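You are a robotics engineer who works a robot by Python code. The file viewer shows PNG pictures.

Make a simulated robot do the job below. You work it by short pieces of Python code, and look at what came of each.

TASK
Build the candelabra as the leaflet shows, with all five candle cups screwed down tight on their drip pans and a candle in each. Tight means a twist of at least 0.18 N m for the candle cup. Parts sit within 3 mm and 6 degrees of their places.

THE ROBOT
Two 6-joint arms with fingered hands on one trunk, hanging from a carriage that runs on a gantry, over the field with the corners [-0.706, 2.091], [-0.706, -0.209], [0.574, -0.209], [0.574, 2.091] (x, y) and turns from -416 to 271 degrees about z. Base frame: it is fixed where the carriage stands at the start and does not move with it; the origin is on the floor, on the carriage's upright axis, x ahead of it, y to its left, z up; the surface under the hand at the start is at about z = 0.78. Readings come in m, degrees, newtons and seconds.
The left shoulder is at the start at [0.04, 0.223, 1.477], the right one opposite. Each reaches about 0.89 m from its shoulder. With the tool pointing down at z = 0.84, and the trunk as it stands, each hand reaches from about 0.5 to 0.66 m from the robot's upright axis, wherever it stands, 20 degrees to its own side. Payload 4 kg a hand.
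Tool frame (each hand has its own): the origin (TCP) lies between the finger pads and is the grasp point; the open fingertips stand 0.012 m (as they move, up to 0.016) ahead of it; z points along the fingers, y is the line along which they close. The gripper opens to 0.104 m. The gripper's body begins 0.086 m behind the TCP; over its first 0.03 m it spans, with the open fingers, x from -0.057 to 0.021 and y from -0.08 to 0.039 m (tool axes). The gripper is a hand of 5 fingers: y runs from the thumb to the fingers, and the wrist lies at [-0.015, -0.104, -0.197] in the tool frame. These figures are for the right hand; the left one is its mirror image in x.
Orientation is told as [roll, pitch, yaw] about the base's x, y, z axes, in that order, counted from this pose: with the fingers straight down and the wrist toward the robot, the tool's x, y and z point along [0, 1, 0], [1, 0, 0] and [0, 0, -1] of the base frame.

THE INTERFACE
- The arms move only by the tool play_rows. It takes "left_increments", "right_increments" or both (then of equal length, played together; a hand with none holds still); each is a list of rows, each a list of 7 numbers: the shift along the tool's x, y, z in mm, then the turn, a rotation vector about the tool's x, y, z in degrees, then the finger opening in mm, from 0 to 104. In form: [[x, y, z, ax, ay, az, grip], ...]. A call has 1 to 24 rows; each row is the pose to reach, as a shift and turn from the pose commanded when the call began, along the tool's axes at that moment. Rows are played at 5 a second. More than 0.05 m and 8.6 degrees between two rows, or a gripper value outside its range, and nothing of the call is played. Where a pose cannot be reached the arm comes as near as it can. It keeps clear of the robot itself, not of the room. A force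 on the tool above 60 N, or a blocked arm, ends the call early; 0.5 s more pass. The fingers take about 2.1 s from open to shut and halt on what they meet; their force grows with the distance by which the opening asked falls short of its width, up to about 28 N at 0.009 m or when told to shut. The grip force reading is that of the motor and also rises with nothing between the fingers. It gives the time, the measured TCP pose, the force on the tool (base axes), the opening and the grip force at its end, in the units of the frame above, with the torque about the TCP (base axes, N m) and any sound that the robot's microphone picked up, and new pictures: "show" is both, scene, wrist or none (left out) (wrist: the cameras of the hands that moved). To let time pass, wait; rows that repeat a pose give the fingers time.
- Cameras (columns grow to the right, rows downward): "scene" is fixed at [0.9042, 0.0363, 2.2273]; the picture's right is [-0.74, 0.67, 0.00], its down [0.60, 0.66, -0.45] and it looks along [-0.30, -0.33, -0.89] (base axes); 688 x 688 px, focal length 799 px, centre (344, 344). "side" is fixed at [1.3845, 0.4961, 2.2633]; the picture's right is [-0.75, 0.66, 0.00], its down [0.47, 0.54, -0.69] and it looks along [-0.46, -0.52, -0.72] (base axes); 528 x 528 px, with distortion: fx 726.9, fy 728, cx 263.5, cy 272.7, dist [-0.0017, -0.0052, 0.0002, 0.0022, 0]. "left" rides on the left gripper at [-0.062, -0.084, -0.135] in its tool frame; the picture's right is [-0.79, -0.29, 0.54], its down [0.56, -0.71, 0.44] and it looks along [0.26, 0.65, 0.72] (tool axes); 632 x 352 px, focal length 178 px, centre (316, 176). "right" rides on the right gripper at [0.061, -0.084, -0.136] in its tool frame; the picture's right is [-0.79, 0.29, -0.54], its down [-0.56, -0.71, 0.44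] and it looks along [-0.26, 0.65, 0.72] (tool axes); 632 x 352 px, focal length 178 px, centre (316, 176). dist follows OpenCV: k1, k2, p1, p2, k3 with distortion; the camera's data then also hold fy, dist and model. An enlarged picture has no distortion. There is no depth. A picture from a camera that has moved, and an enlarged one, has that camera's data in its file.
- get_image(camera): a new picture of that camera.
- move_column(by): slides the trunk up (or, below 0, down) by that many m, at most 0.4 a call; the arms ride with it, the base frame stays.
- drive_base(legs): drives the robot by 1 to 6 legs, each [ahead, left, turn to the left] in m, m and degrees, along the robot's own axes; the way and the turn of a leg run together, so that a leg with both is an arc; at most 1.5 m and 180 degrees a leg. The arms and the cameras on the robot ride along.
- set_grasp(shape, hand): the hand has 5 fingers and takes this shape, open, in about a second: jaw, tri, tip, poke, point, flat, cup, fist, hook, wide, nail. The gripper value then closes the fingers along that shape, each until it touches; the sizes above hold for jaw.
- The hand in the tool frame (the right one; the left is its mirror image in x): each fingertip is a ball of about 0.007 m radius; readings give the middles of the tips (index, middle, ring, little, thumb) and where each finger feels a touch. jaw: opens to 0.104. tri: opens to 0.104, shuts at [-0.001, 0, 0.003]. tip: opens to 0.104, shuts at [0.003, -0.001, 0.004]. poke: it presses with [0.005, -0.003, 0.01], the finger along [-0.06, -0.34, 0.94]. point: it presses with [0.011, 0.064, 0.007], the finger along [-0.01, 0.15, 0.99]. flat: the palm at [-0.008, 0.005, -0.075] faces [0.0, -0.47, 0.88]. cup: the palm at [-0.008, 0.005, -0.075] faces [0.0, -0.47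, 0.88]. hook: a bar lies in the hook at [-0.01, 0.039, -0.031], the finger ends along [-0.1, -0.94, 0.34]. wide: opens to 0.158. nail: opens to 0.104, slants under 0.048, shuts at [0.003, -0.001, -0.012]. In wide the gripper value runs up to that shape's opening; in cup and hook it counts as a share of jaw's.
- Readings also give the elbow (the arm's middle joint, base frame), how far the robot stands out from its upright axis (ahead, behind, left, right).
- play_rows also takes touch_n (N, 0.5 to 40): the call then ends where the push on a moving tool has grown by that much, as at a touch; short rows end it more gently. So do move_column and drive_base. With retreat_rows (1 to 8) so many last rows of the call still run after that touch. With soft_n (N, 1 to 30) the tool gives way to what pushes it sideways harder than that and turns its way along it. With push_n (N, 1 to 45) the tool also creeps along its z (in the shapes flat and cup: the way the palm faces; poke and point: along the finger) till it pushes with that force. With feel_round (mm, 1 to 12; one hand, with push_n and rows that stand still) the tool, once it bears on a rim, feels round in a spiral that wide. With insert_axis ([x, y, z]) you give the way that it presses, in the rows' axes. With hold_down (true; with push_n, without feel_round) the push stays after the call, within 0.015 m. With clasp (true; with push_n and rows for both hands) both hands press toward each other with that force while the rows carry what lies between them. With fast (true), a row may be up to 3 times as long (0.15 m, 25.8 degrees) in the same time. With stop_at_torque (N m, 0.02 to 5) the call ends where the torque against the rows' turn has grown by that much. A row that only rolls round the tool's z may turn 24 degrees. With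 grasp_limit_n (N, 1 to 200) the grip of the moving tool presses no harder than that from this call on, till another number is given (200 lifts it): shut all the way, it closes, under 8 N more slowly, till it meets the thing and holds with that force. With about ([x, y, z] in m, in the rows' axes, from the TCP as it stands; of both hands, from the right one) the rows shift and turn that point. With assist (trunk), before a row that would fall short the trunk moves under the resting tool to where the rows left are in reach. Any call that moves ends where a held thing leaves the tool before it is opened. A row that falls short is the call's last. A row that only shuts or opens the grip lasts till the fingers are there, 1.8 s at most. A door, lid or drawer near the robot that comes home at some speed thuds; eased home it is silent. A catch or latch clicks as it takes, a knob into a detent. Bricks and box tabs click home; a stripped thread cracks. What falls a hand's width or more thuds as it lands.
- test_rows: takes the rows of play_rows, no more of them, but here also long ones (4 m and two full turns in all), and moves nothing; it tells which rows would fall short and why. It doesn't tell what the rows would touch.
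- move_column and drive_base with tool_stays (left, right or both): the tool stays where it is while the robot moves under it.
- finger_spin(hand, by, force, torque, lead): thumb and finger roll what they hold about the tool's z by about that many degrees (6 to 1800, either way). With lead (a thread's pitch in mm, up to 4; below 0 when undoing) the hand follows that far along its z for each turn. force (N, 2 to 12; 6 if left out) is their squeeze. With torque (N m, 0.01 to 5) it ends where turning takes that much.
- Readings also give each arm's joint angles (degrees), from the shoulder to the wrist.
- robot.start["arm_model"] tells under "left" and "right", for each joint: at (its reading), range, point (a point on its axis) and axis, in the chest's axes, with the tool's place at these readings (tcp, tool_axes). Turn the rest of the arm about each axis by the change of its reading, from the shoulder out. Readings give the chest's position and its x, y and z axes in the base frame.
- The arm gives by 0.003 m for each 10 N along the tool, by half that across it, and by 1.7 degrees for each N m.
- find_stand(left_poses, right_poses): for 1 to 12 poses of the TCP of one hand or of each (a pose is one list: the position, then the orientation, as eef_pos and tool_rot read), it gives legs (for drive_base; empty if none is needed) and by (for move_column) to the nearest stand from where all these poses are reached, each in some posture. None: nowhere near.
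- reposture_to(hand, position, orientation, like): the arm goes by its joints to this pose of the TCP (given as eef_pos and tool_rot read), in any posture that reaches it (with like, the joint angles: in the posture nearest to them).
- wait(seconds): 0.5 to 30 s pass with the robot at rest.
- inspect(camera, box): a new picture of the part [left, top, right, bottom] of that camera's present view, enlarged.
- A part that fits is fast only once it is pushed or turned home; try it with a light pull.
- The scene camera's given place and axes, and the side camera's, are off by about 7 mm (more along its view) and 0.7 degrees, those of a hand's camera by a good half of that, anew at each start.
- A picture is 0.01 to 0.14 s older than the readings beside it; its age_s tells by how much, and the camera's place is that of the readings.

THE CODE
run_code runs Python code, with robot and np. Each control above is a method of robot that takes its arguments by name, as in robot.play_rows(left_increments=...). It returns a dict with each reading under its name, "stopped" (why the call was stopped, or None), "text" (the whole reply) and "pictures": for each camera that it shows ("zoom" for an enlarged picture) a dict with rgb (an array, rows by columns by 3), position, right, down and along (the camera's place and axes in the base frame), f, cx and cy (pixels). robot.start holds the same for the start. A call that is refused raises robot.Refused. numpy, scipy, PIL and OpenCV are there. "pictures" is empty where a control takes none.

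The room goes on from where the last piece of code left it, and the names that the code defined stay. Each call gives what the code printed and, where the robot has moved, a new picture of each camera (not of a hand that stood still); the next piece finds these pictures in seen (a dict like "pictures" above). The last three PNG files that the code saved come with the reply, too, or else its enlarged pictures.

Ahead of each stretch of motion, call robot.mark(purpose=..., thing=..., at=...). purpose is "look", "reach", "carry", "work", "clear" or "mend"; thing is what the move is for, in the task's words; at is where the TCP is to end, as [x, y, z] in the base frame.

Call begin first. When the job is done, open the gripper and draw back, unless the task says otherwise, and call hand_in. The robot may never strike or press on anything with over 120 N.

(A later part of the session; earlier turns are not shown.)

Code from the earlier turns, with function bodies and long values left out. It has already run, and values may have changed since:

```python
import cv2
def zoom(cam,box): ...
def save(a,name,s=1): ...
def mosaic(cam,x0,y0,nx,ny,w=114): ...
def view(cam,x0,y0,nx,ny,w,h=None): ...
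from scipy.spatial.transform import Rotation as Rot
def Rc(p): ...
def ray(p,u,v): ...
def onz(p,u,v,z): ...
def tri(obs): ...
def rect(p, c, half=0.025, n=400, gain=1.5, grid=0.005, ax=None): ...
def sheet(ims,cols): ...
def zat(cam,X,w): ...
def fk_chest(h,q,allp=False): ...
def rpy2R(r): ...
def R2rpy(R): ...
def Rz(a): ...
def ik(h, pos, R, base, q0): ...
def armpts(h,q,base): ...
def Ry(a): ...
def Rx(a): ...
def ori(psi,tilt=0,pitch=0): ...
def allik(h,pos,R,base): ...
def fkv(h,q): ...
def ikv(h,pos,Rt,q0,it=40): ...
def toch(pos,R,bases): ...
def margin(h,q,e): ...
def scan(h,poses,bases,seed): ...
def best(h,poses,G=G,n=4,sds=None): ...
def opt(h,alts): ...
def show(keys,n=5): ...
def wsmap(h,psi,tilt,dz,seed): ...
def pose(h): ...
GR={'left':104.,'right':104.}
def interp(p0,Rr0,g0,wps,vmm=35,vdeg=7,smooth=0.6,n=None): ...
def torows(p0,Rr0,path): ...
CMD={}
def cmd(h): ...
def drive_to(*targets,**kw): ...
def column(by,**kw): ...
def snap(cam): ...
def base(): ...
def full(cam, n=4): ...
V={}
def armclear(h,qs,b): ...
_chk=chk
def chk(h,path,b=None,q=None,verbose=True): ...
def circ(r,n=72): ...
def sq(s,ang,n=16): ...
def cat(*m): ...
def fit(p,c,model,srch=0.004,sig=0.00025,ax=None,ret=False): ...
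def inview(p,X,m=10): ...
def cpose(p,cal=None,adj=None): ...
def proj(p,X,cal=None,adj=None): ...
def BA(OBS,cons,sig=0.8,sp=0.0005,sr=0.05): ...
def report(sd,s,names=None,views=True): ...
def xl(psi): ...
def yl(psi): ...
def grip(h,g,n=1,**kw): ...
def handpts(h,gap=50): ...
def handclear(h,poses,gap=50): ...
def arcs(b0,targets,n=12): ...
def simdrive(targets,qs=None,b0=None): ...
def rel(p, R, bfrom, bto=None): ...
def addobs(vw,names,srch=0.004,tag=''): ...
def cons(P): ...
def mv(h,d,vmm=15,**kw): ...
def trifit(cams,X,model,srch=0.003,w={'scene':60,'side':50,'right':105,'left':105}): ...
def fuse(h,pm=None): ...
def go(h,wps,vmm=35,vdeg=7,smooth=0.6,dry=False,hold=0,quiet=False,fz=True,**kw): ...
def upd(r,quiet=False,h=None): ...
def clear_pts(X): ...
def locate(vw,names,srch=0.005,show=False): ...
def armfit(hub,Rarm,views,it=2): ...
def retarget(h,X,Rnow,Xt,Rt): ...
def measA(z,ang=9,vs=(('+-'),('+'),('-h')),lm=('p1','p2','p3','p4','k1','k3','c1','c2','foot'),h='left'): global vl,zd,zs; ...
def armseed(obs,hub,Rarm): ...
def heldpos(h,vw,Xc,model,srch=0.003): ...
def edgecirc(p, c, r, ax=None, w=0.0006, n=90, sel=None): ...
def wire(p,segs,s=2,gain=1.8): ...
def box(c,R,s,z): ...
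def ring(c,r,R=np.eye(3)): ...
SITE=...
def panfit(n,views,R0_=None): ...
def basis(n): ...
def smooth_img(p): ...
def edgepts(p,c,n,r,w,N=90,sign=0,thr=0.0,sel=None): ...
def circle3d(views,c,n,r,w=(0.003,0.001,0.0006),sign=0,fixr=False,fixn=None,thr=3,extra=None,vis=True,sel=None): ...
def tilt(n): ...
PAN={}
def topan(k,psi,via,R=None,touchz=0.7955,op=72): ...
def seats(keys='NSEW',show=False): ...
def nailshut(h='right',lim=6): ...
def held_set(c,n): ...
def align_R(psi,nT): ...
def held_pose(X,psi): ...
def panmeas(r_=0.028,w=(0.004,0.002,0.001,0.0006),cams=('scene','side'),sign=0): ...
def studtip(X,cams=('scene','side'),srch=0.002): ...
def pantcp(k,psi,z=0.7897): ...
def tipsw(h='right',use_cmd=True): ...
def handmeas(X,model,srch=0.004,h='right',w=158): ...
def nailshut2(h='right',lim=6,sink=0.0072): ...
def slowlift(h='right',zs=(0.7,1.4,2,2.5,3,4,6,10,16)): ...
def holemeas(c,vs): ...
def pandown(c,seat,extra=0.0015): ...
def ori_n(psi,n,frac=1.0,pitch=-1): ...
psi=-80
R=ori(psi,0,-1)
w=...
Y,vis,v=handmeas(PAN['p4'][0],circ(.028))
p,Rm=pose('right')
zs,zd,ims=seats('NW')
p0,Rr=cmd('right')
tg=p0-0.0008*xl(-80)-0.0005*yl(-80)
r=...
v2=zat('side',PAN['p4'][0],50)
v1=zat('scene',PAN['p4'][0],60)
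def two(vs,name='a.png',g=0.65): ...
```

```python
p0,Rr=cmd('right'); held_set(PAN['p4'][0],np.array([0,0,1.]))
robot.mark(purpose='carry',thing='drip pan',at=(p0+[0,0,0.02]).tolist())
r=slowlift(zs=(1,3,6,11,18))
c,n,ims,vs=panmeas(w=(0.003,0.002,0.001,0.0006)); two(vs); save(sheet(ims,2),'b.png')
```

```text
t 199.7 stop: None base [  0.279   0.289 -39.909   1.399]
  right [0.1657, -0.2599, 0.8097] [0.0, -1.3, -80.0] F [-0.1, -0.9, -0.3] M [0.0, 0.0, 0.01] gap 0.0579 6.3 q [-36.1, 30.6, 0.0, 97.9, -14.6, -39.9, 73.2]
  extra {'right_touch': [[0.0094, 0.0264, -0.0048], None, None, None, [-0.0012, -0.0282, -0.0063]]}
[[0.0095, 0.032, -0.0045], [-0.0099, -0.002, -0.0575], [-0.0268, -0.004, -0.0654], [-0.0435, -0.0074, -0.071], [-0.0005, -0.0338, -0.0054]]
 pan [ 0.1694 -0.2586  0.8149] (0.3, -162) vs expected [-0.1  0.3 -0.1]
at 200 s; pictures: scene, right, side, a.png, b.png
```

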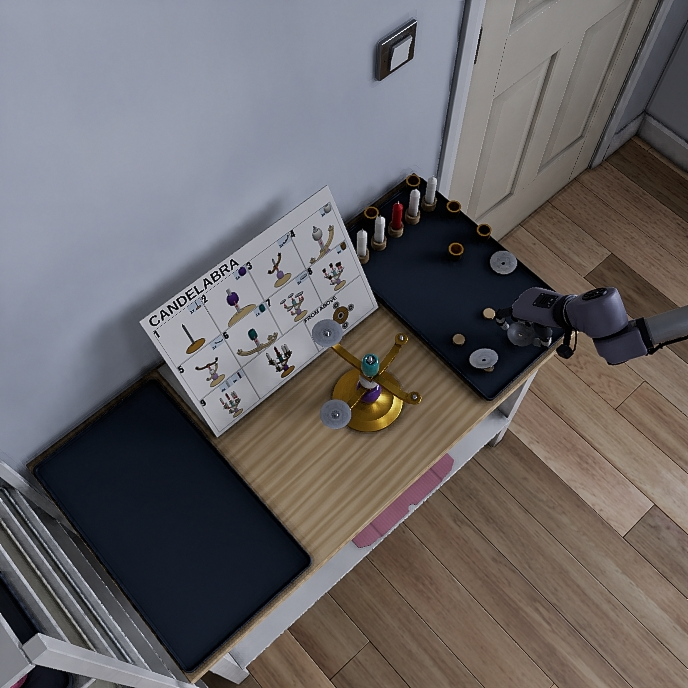

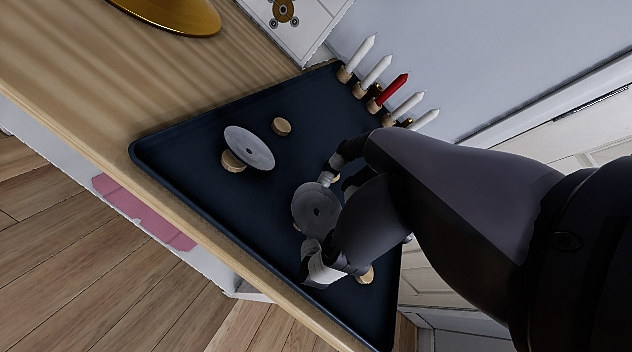

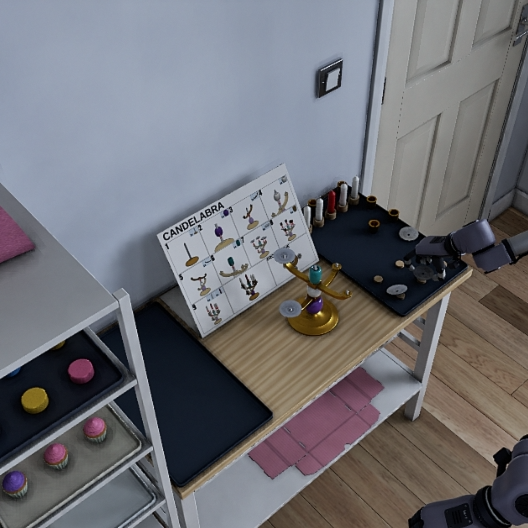

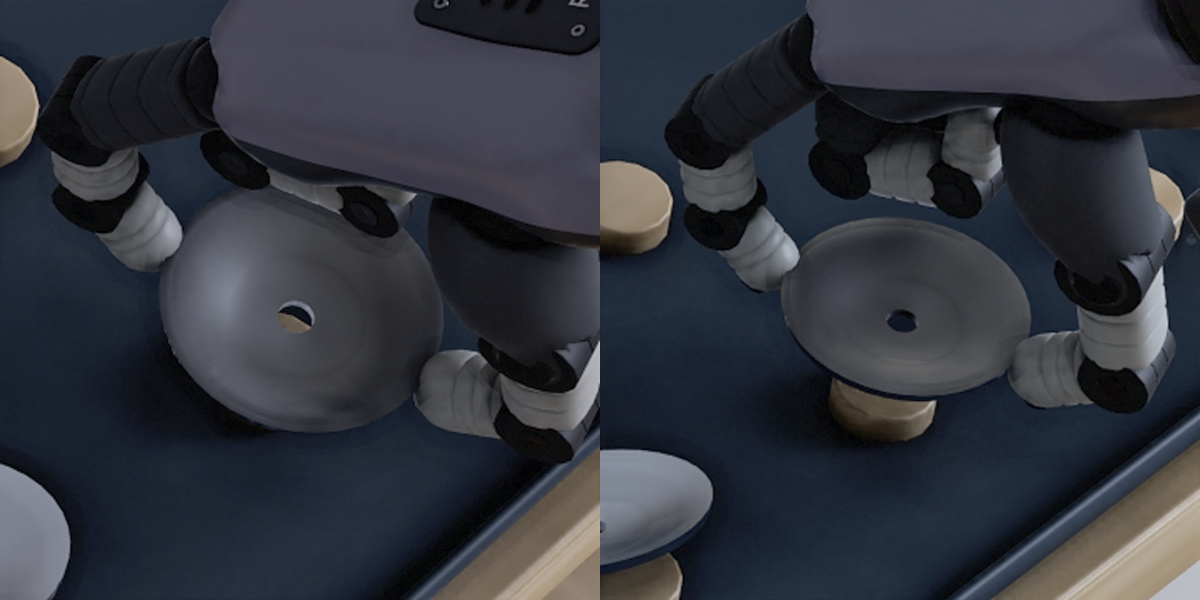

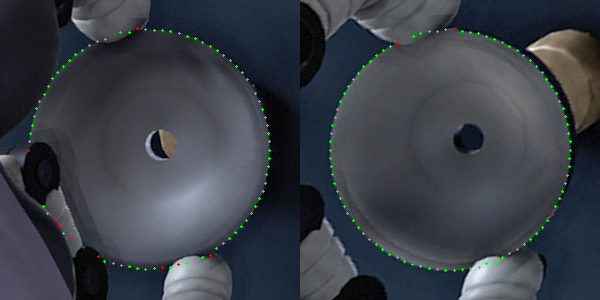

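```python
held_set(c,n)
psi=-60
tg,R=held_pose(SITE['W']+[0,0,0.011+0.0072+0.007],psi); print(tg,R2rpy(R))
p0,Rr=cmd('right')
w=[(p0+[0.003,-0.002,0.04],None,None,20),(np.array([0.24,-0.30,0.925]),ori(-72,0,-1)),(tg+[-0.035,0.018,0.05],R),(tg+[0,0,0.02],R,None,15),(tg,R,None,10)]
pth=go('right',w,dry=True,vmm=30)
robot.mark(purpose='carry',thing='drip pan',at=tg.tolist())
r=go('right',w,vmm=30)
c,n,ims,vs=panmeas(w=(0.004,0.002,0.001,0.0006))
save(sheet(ims,2),'b.png',1.2); two(vs); X,_=holemeas(c,vs)
```

```text
[ 0.378  -0.3887  0.9075] [ -0.2784  -1.1465 -59.9972]
 chk 18 rows; margins [29, 28, 26, 27, 29, 29, 28, 29, 31, 34, 37, 40, 43, 46, 48, 47, 46, 46] q end [  4.  24.  91.   9. -60.  24.] max step 7.0 elbow [ 0.1203 -0.049   1.0872] wrist [ 0.3118 -0.3019  1.1028]
 arm clearance {'wall': 0.326, 'shelf': 0.654, 'leaf': 0.237, 'cand': 0.05, 'table': 0.14}
 hand {'wall': 0.238, 'shelf': 0.631, 'leaf': 0.114, 'cand': 0.0, 'table': 0.013}
t 203.6 stop: None base [  0.279   0.289 -39.909   1.399]
  right [0.3771, -0.3891, 0.907] [-0.1, -0.8, -60.1] F [-0.7, 0.4, -0.6] M [-0.04, -0.01, -0.01] gap 0.0574 5.6 q [4.6, 23.8, 0.0, 90.5, 9.5, -59.9, 23.7]
  extra {'right_touch': [[0.0089, 0.0267, -0.0051], None, None, None, [-0.0003, -0.0282, -0.006]]}
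  cmd [ 0.3779 -0.3888  0.9074]
 pan [ 0.3813 -0.3879  0.9104] (1.4, 25) vs expected [-0.1 -1.8 -2.2]
   scene [ 0.3817 -0.3874  0.9059] 2.45
   side [ 0.381  -0.3882  0.9059] 2.39
 hole [ 0.3827 -0.3867  0.9082] [0.06 0.06]
at 204 s; pictures: scene, right, side, b.png, a.png
```

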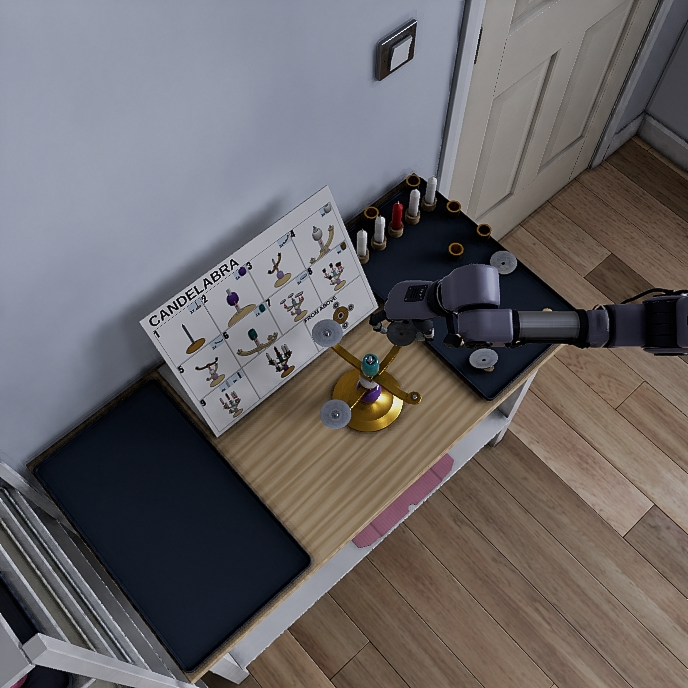

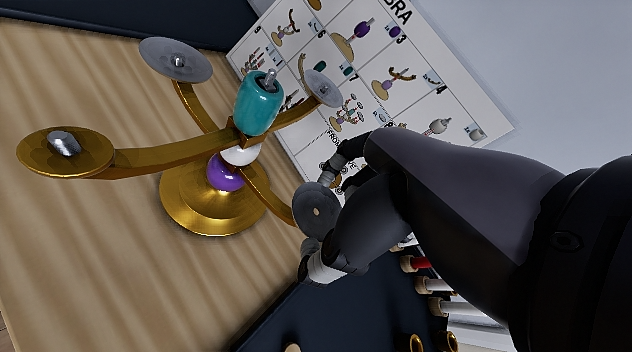

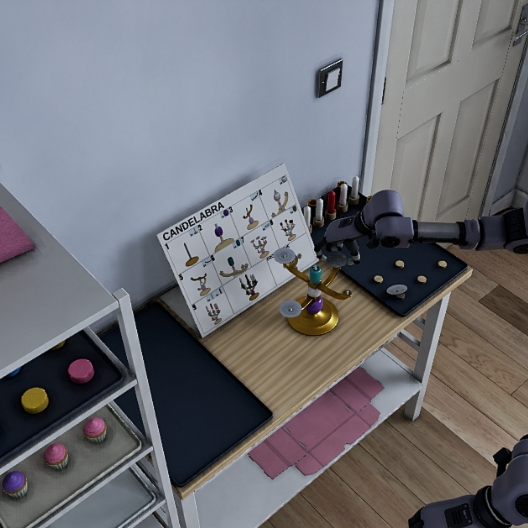

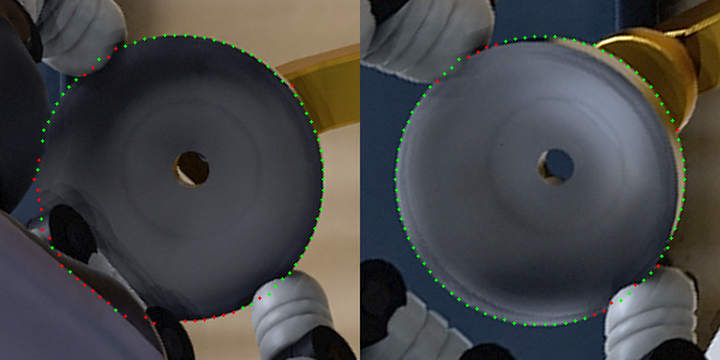

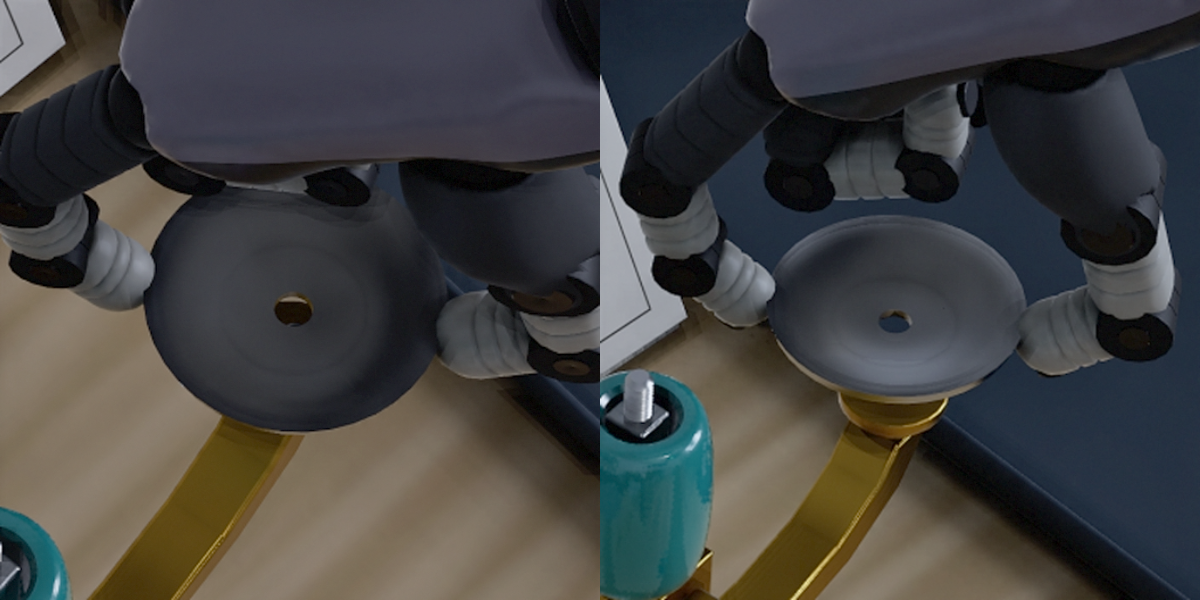

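```python
c=np.array([0.3815,-0.3876,0.911]); held_set(c,n)
r=pandown(c,SITE['W'],extra=0.0005)
c,n,ims,vs=panmeas(w=(0.0015,0.001,0.0006)); two(vs)
```

```text
move [  0.1   1.5 -16.3]
t 205.1 stop: None base [  0.279   0.289 -39.909   1.399]
  right [0.3788, -0.3872, 0.8899] [-0.1, -0.8, -60.1] F [-0.1, 0.1, -0.5] M [-0.02, 0.02, 0.03] gap 0.0574 6.4 q [4.5, 22.7, 0.0, 87.8, 8.6, -57.1, 23.2]
  extra {'right_touch': [[0.0089, 0.0266, -0.0053], None, None, None, [-0.0002, -0.0291, -0.0055]]}
  cmd [ 0.3781 -0.3873  0.8905]
 pan [ 0.3822 -0.385   0.8962] (0.3, -123) vs expected [0.5 1.  2.1]
at 205 s; pictures: scene, right, side, a.png
```

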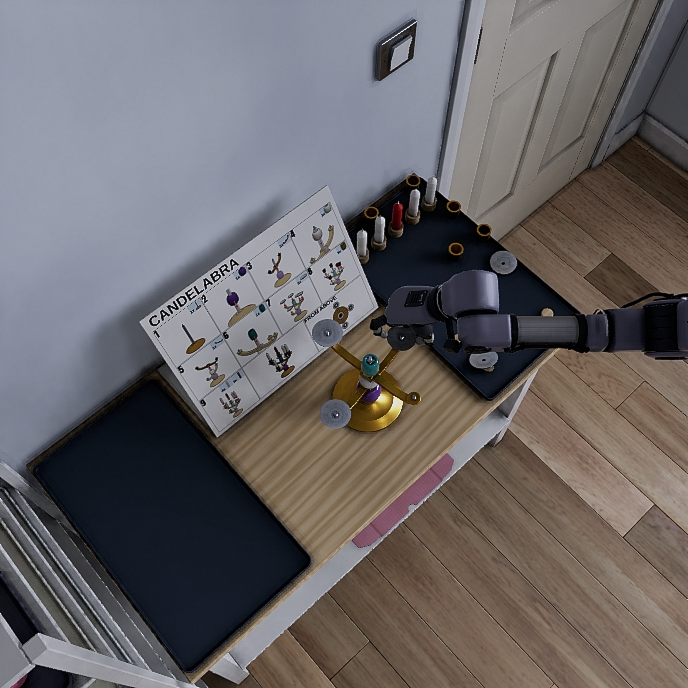

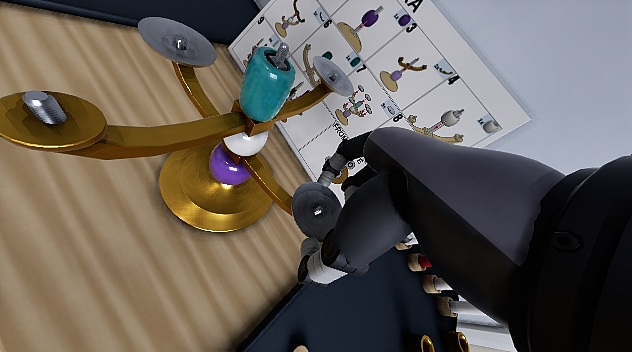

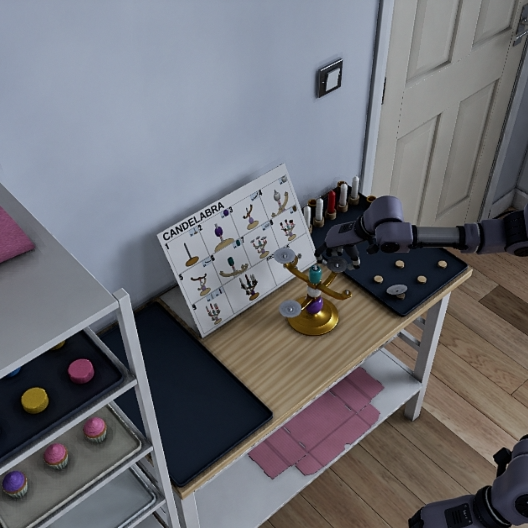

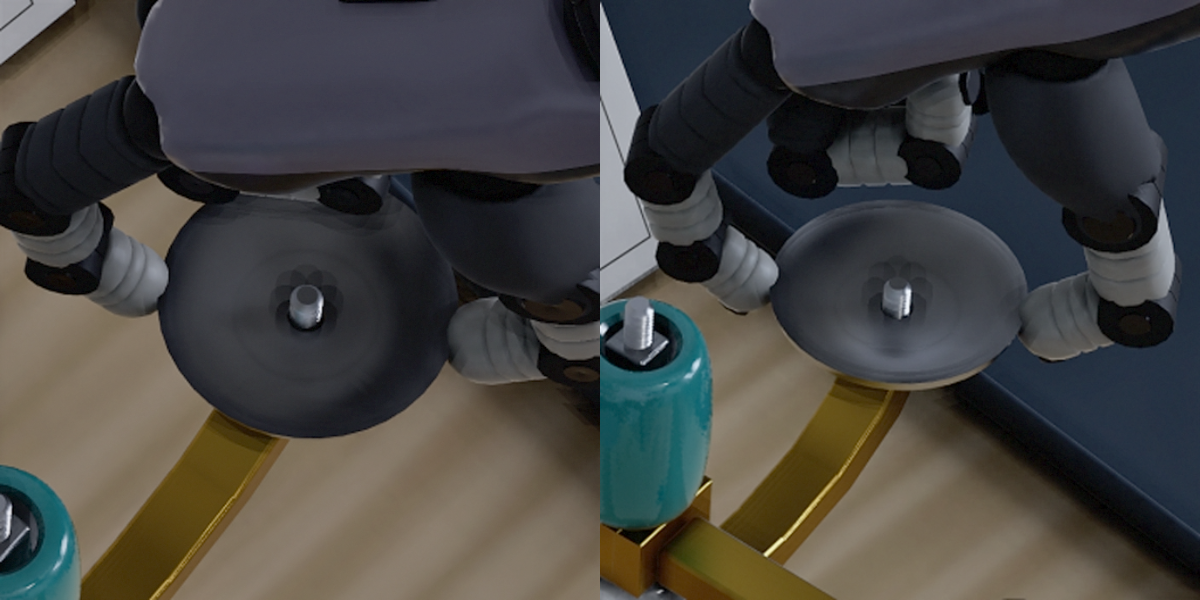

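```python
p0,Rr=cmd('right'); c5,n5,_=PAN['p5']
R=ori_n(-15,n5,0.78); GC=np.array([0.0042,-0.0012,-0.0053])
tgf=c5-R@GC; tg=tgf-R[:,2]*0.0048; print(tgf,tg,R2rpy(R))
robot.mark(purpose='clear',thing='drip pan',at=(p0+[0,0,0.05]).tolist())
r=grip('right',62,grasp_limit_n=200)
w=[(p0+[0,0,0.018],None,None,12),(p0+[-0.012,0.004,0.05],),(np.array([0.30,-0.335,0.94]),ori_n(-38,n5,0.4)),(tg-R[:,2]*0.055,R),(tg-R[:,2]*0.014,R,None,20)]
pth=go('right',w,dry=True)
robot.mark(purpose='reach',thing='drip pan',at=tgf.tolist())
r=go('right',w)
vs=[zat('scene',c5,70),zat('side',c5,60)]; two(vs)
v=zat('right',c5,158); a_,b_,_n=basis(n5); Y,vis,s=fit(v,c5,circ(.028),0.004,ax=(a_,b_)); p,Rm=pose('right'); print(Y,s,'tool coords (reading)',Rm.T@(Y-p), 'cmd', cmd('right')[1].T@(c5-cmd('right')[0])); print(r['right_fingertips']); save(vis,'b.png')
```

```text
[ 0.2554 -0.2759  0.7891] [ 0.2551 -0.2775  0.7936] [ 20.5171   0.777  -15.0404]
t 206.6 stop: None base [  0.279   0.289 -39.909   1.399]
  right [0.3784, -0.3877, 0.8901] [-0.1, -0.8, -60.1] F [0.0, 0.23, -0.12] M [0.0, -0.01, 0.04] gap 0.0619 0.1 q [4.5, 22.8, 0.0, 87.8, 8.6, -57.1, 23.3]
  tips [[0.0094, 0.0354, -0.0021], [-0.0098, -0.0031, -0.0529], [-0.0274, -0.0061, -0.062], [-0.0432, -0.0075, -0.0681], [-0.0004, -0.0373, -0.003]]
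 chk 14 rows; margins [45, 46, 48, 44, 40, 38, 38, 41, 41, 44, 49, 51, 51, 51] q end [ -9.  43.  76.  88. -57. -47.] max step 16.0 elbow [ 0.0103 -0.084   1.1464] wrist [ 0.1339 -0.3362  0.9877]
 arm clearance {'wall': 0.306, 'shelf': 0.653, 'leaf': 0.231, 'cand': 0.038, 'table': 0.119}
 hand {'wall': 0.24, 'shelf': 0.631, 'leaf': 0.108, 'cand': 0.0, 'table': 0.006}
t 209.8 stop: None base [  0.279   0.289 -39.909   1.399]
  right [0.2542, -0.2815, 0.8075] [20.5, 0.9, -15.0] F [0.0, 0.3, -0.5] M [-0.04, -0.04, 0.01] gap 0.0623 0.0 q [-8.5, 43.2, 0.0, 76.0, 88.2, -56.9, -47.3]
  cmd [ 0.254  -0.2821  0.8069]
[ 0.2552 -0.2736  0.7956] 3.5911536952519594 tool coords (reading) [ 0.0032 -0.0009  0.0139] cmd [ 0.004  -0.0012  0.0136]
[[0.0086, 0.0371, -0.0021], [-0.0099, -0.0039, -0.0484], [-0.0257, -0.0067, -0.0555], [-0.0419, -0.0093, -0.062], [0.0003, -0.0376, -0.0017]]
at 210 s; pictures: scene, right, side, a.png, b.png
```

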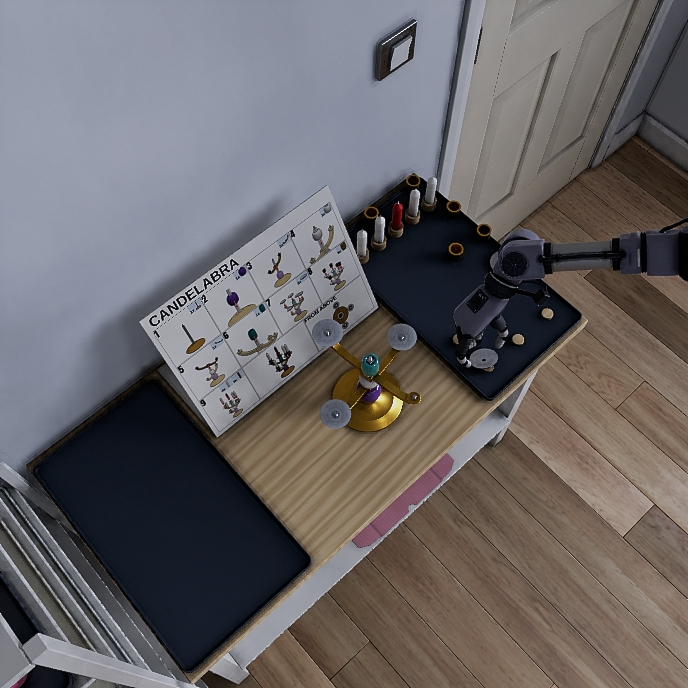

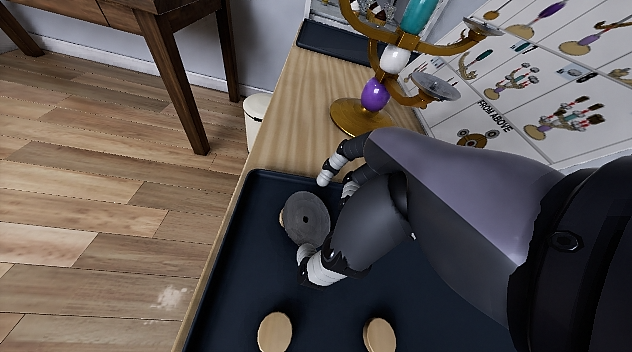

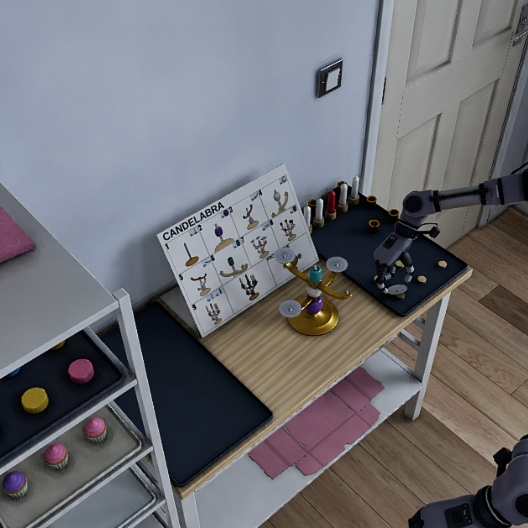

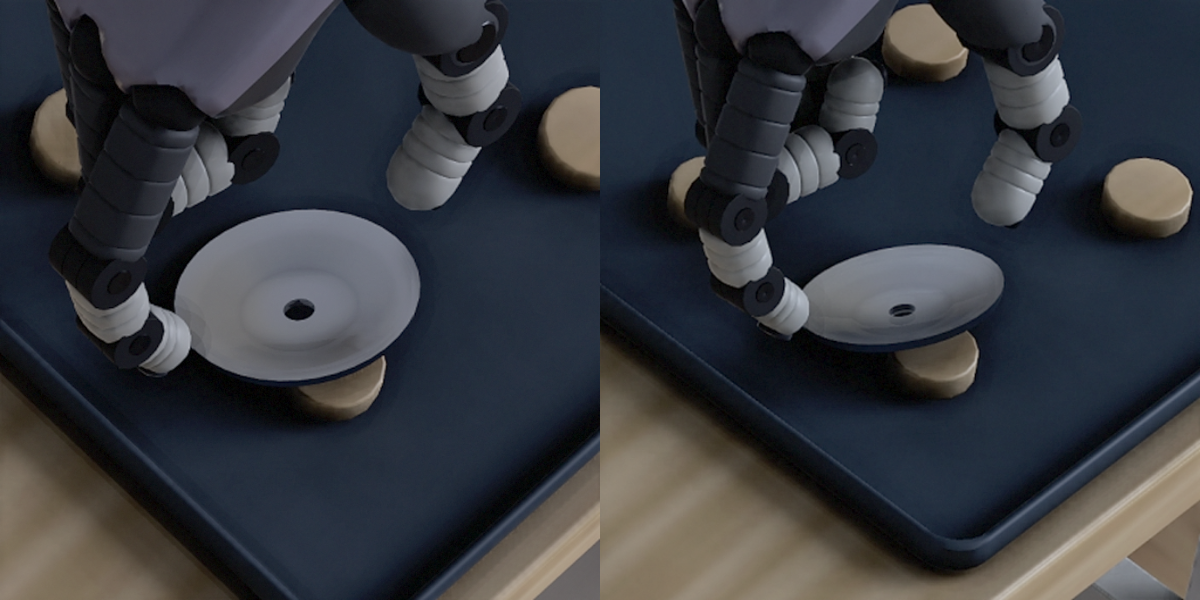

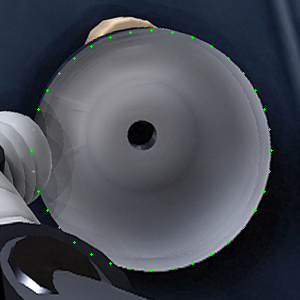

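```python
p0,Rr=cmd('right'); tg=p0+Rr[:,2]*0.0141
robot.mark(purpose='reach',thing='drip pan',at=tgf.tolist())
r=go('right',[(tg,None,None,5)],touch_n=2,smooth=0.3)
if not r['stopped']:
    r=nailshut2(sink=0.0048)
    T=r.get('right_touch')
    if T and T[0] and T[4] and 0.052<r['right_finger_gap']<0.06:
        held_set(c5,n5); robot.mark(purpose='carry',thing='drip pan',at=(cmd('right')[0]+[0,0,0.02]).tolist())
        r=slowlift(zs=(1,3,6,11,18))
        c,n,ims,vs=panmeas(w=(0.003,0.002,0.001,0.0006)); save(sheet(ims,2),'b.png')
vs=[zat('scene',c5,70),zat('side',c5,60)]; two(vs)
```

```text
t 210.9 stop: None base [  0.279   0.289 -39.909   1.399]
  right [0.2562, -0.277, 0.7938] [20.5, 0.9, -15.1] F [0.1, 0.4, -0.1] M [0.0, 0.0, -0.03] gap 0.0623 0.0 q [-7.6, 41.3, 0.0, 73.9, 87.1, -56.9, -49.0]
  cmd [ 0.2553 -0.2772  0.7937]
t 214.0 stop: None base [  0.279   0.289 -39.909   1.399]
  right [0.2559, -0.2757, 0.7883] [20.5, 1.0, -15.1] F [0.09, -0.06, 0.08] M [0.01, -0.01, 0.0] gap 0.0522 6.0 q [-7.2, 40.7, 0.0, 72.7, 87.0, -56.9, -50.0]
[[0.0079, 0.0264, -0.0095], [-0.0104, -0.001, -0.0585], [-0.0273, -0.0051, -0.0659], [-0.0427, -0.0064, -0.071], [-0.0002, -0.0288, -0.0097]]
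at 214 s; pictures: scene, right, side, a.png
```

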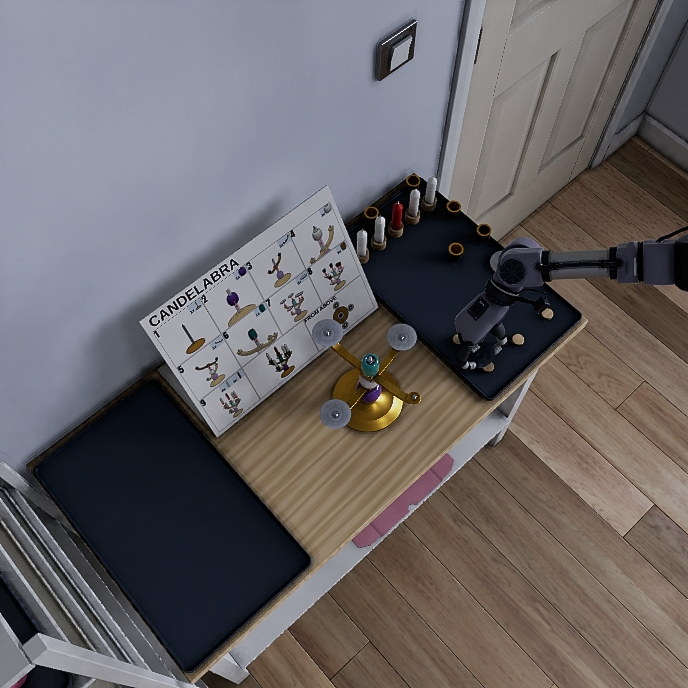

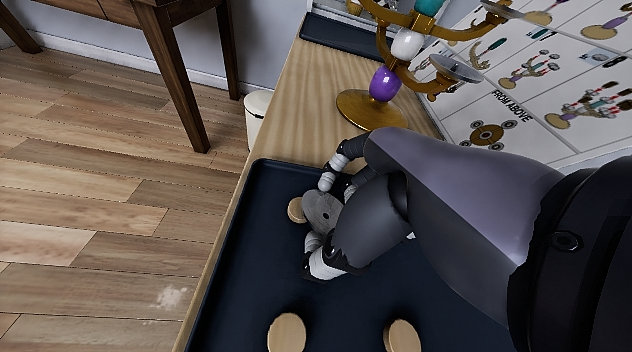

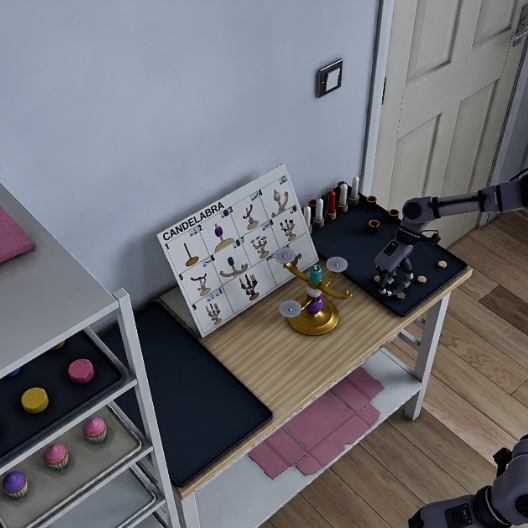

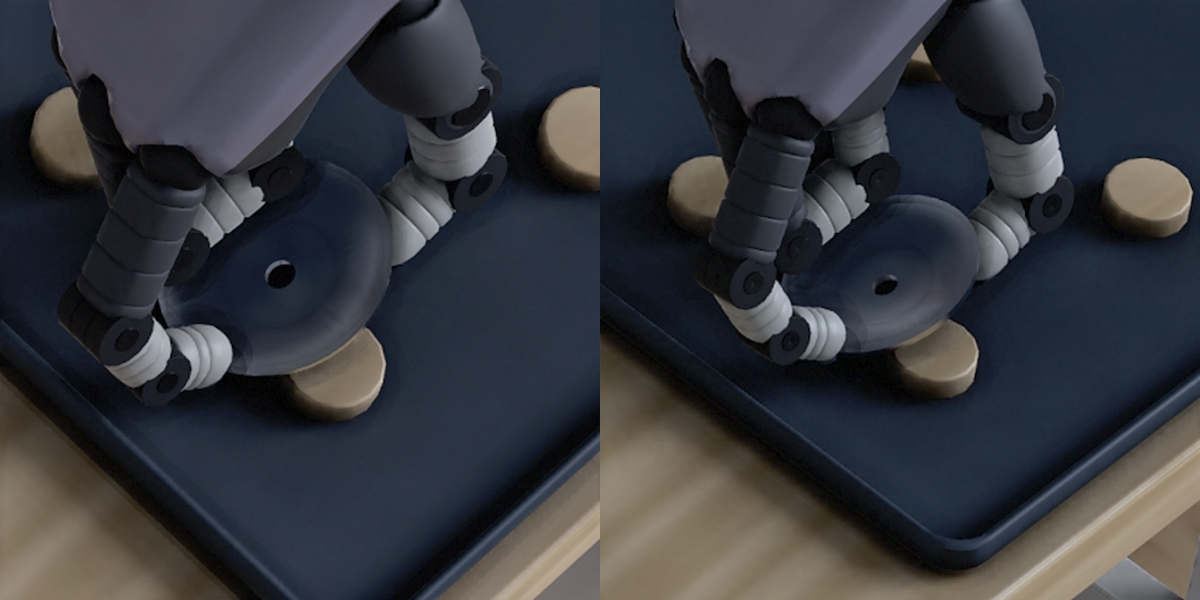

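```python
vh=zat('right',c5+[0,-0.01,0],100)
hs=[(vs[0],280*688/600,273*688/600),(vs[1],(885-600)*528/600,284*528/600)]
Xh,e=tri(hs); print('hole',Xh,e)
best_=[]
for nn in ([0.3,0,1],[0.45,-0.1,1],[0.4,0.2,1],[0.2,-0.2,1]):
    nn=np.array(nn)/np.linalg.norm(nn)
    c,n,_,ims=circle3d(vs,Xh+0.005*nn,nn,0.028,w=(0.005,0.003,0.002,0.001,0.0006),fixr=True,thr=1.0); print(c,tilt(n)); best_+=ims
save(sheet(best_,4),'b.png')
save((255*(vh['rgb']/255.)**0.6),'a.png',1.6); print(tipsw(use_cmd=False))
```

```text
hole [ 0.2517 -0.2824  0.7912] [0.0001 0.0001]
[ 0.253  -0.2846  0.7953] (21.1, -42)
[ 0.2534 -0.2835  0.7959] (26.0, -50)
[ 0.2541 -0.2818  0.7965] (19.5, 9)
[ 0.2534 -0.2835  0.7959] (26.0, -50)
[[ 0.2826 -0.2787  0.7995]
 [ 0.2479 -0.3049  0.8395]
 [ 0.2392 -0.3216  0.8405]
 [ 0.2337 -0.3369  0.84  ]
 [ 0.2273 -0.2717  0.7978]]
at 214 s; pictures: b.png, a.png
```

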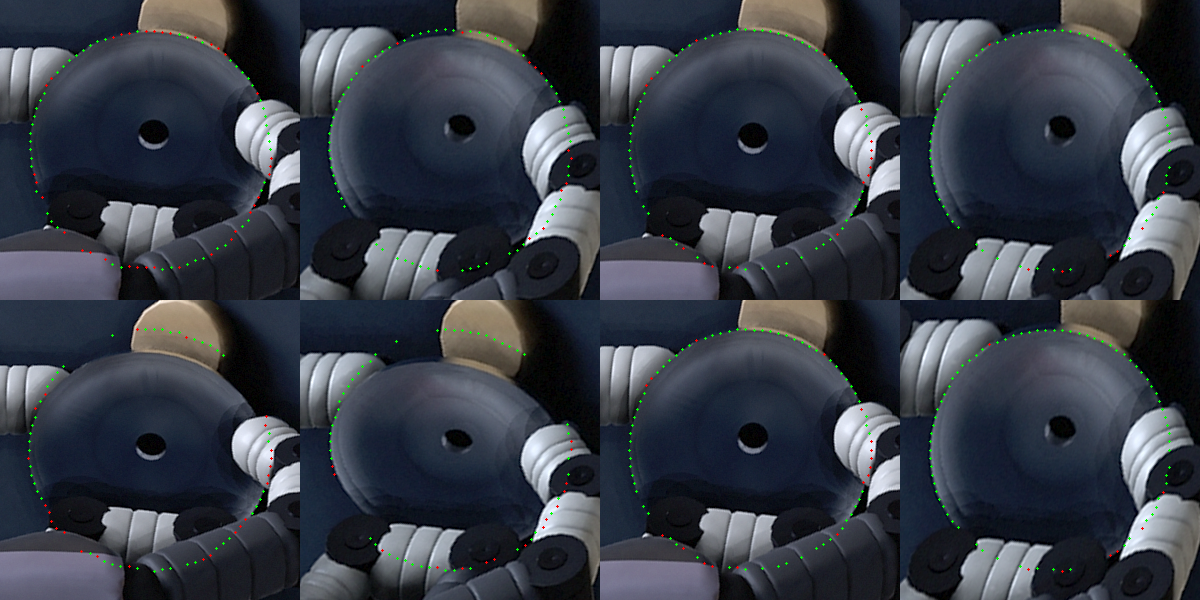

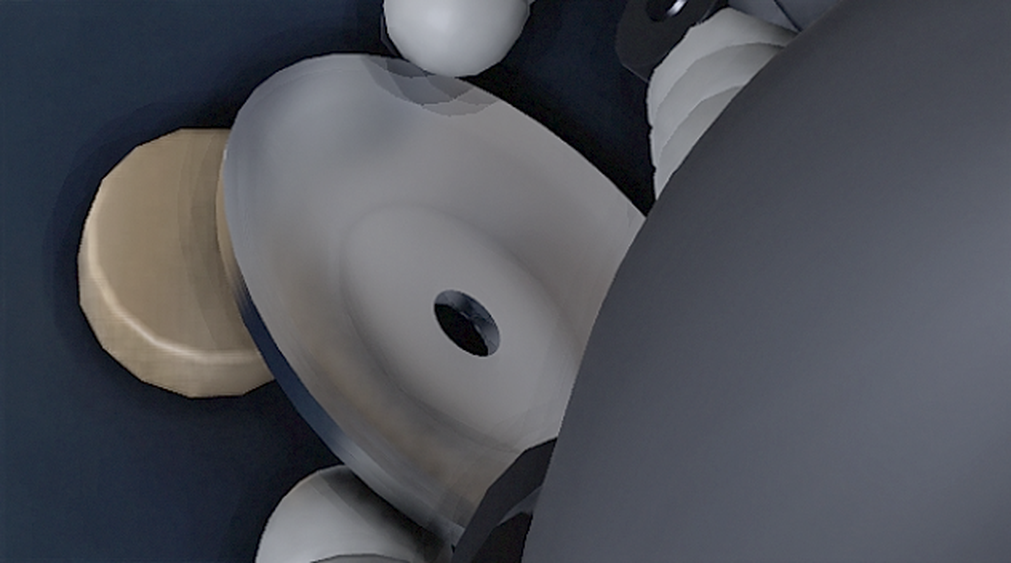

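```python
p0,Rr=cmd('right'); dz=Rr[:,2]
robot.mark(purpose='mend',thing='drip pan',at=(p0-dz*0.016).tolist())
seq=[(0.001,58),(0.0025,64),(0.005,70),(0.007,70),(0.012,70),(0.017,70)]
r=robot.play_rows(right_increments=torows(p0,Rr,[(p0-dz*a,Rr,g) for a,g in seq]),grasp_limit_n=200); CMD['right']=(p0-dz*seq[-1][0],Rr); GR['right']=70; upd(r,h='right')
vs=[zat('scene',c5,70),zat('side',c5,60)]; two(vs)
vh=zat('right',c5+[0,-0.01,0],120); save((255*(vh['rgb']/255.)**0.6),'b.png',1.6)
```

```text
t 216.0 stop: None base [  0.279   0.289 -39.909   1.399]
  right [0.2538, -0.282, 0.8044] [20.5, 1.0, -15.0] F [0.5, 0.7, -0.3] M [0.01, 0.01, 0.0] gap 0.0705 0.1 q [-8.4, 43.1, 0.0, 75.5, 88.2, -56.8, -47.7]
at 216 s; pictures: scene, right, side, a.png, b.png
```

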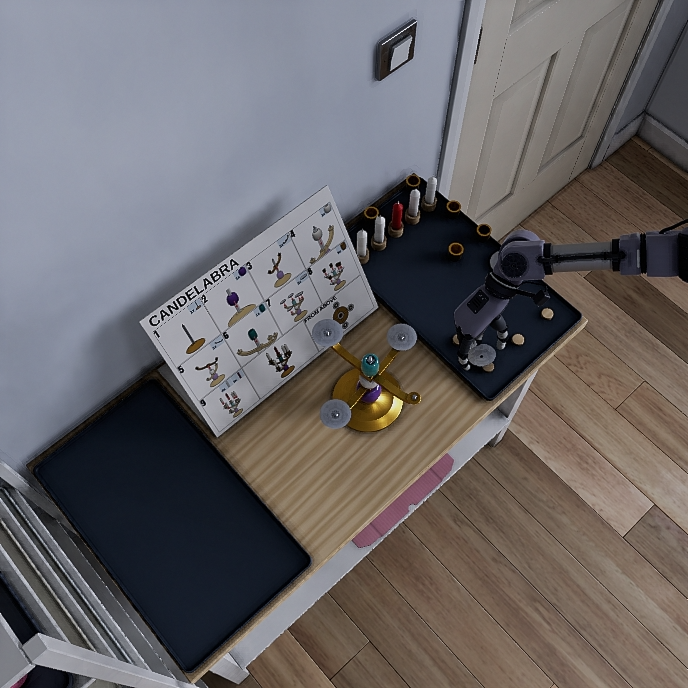

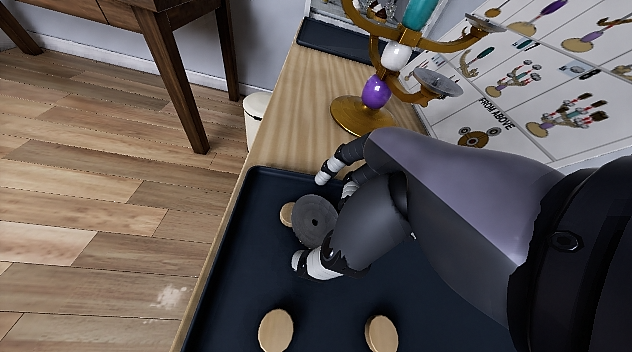

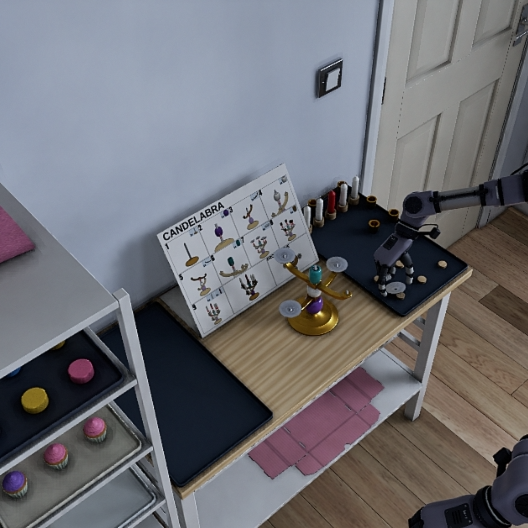

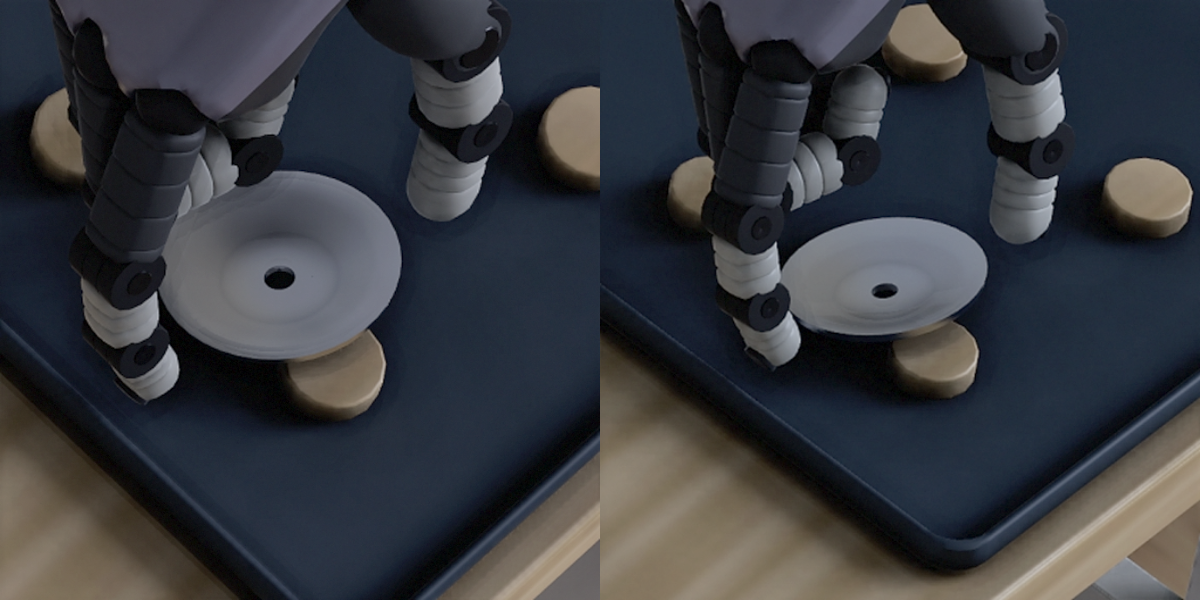

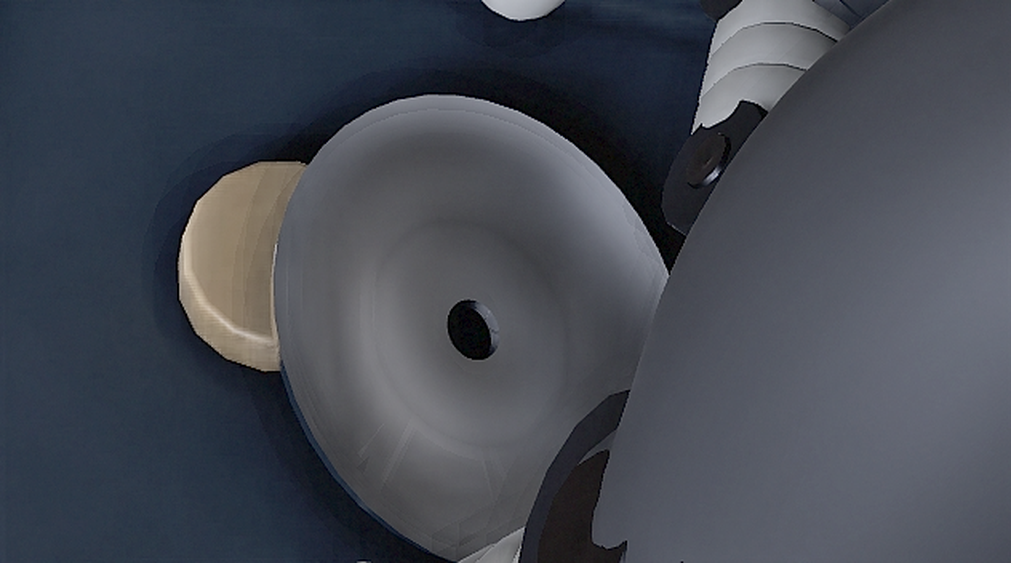

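```python
hs=[(vs[0],279*688/600,277*688/600),(vs[1],(884-600)*528/600,290*528/600)]
Xh,e=tri(hs); print('hole',Xh,e)
best_=[]
for nn in ([-0.05,-0.3,1],[0,-0.2,1]):
    nn=np.array(nn)/np.linalg.norm(nn)
    c,n,_,ims=circle3d(vs,Xh+0.005*nn,nn,0.028,w=(0.004,0.003,0.002,0.001,0.0006),fixr=True,thr=1.0); print(c,tilt(n),n); best_+=ims
save(sheet(best_,4),'b.png')
```

```text
hole [ 0.2515 -0.2825  0.7885] [0.0001 0.0001]
[ 0.2512 -0.284   0.7929] (18.2, -94) [-0.0212 -0.311   0.9502]
[ 0.2512 -0.284   0.7929] (18.2, -94) [-0.0212 -0.311   0.9502]
at 216 s; pictures: b.png
```

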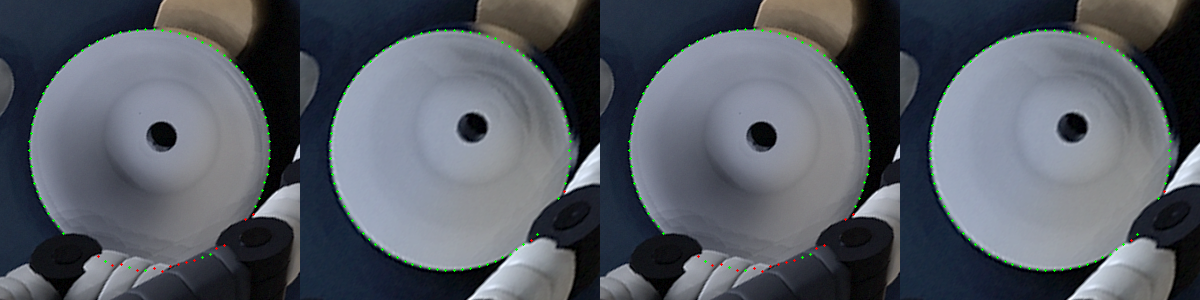

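```python
c5,n5=c.copy(),n.copy(); PAN['p5']=(c5,n5,0.028)
R=ori_n(-11,n5,1.0,pitch=-0.5); tg=c5+[0,0,0.002]-R@np.array([0.0043,-0.001,-0.0062]); print(tg,R2rpy(R))
robot.mark(purpose='mend',thing='drip pan',at=tg.tolist())
p0,Rr=cmd('right'); pre=tg-R[:,2]*0.016
path=[(p0+(pre-p0)*0.5,Rr@Rot.from_rotvec(0.5*Rot.from_matrix(Rr.T@R).as_rotvec()).as_matrix(),61),(pre,R,61),(pre,R,61)]
r=robot.play_rows(right_increments=torows(p0,Rr,path)); CMD['right']=(pre,R); GR['right']=61; upd(r,h='right'); fuse('right')
v=zat('right',c5,158); a_,b_,_n=basis(n5); Y,vis,s=fit(v,c5+[0,0,0.002],circ(.028),0.004,ax=(a_,b_)); p,Rm=pose('right'); print(Y,s,'tool coords (reading)',Rm.T@(Y-p), 'cmd', cmd('right')[1].T@(c5+[0,0,0.002]-cmd('right')[0])); print(r['right_fingertips']); save(vis,'b.png')
vs=[zat('scene',c5,70),zat('side',c5,60)]
def tipover(vs,h='right',idx=(0,4),name='a.png',off=0.002,use_cmd=False):
    W_=tipsw(h,use_cmd); ims=[]
    for v in vs:
        im=(255*(v['rgb']/255.)**0.6).astype(np.uint8).copy()
        for X in W_[list(idx)]:
            u=proj(v,X-[0,0,off]); rr=v['f']*0.007/np.linalg.norm(X-v['position']); cv2.circle(im,(int(u[0]),int(u[1])),int(rr),(0,255,0),1)
        ims.append(cv2.resize(im,(600,int(600*im.shape[0]/im.shape[1]))))
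    save(np.hstack(ims),name)
tipover(vs)
```

```text
[ 0.2515 -0.2862  0.7876] [ 18.0275   1.7323 -10.8045]
t 217.1 stop: None base [  0.279   0.289 -39.909   1.399]
  right [0.2518, -0.2914, 0.8029] [18.2, 1.9, -10.9] F [-0.1, 0.2, 0.4] M [0.01, 0.0, 0.0] gap 0.0636 0.9 q [-5.8, 42.3, 0.0, 73.4, 85.4, -60.0, -51.5]
[ 0.2497 -0.2829  0.7952] 2.980137709483108 tool coords (reading) [ 0.0051 -0.0034  0.0099] cmd [ 0.0043 -0.0011  0.0098]
[[0.0082, 0.0306, -0.0025], [-0.0095, -0.0041, -0.0472], [-0.0261, -0.0065, -0.0566], [-0.0415, -0.0089, -0.0627], [0.0, -0.0319, -0.0033]]
at 217 s; pictures: scene, right, side, b.png, a.png
```

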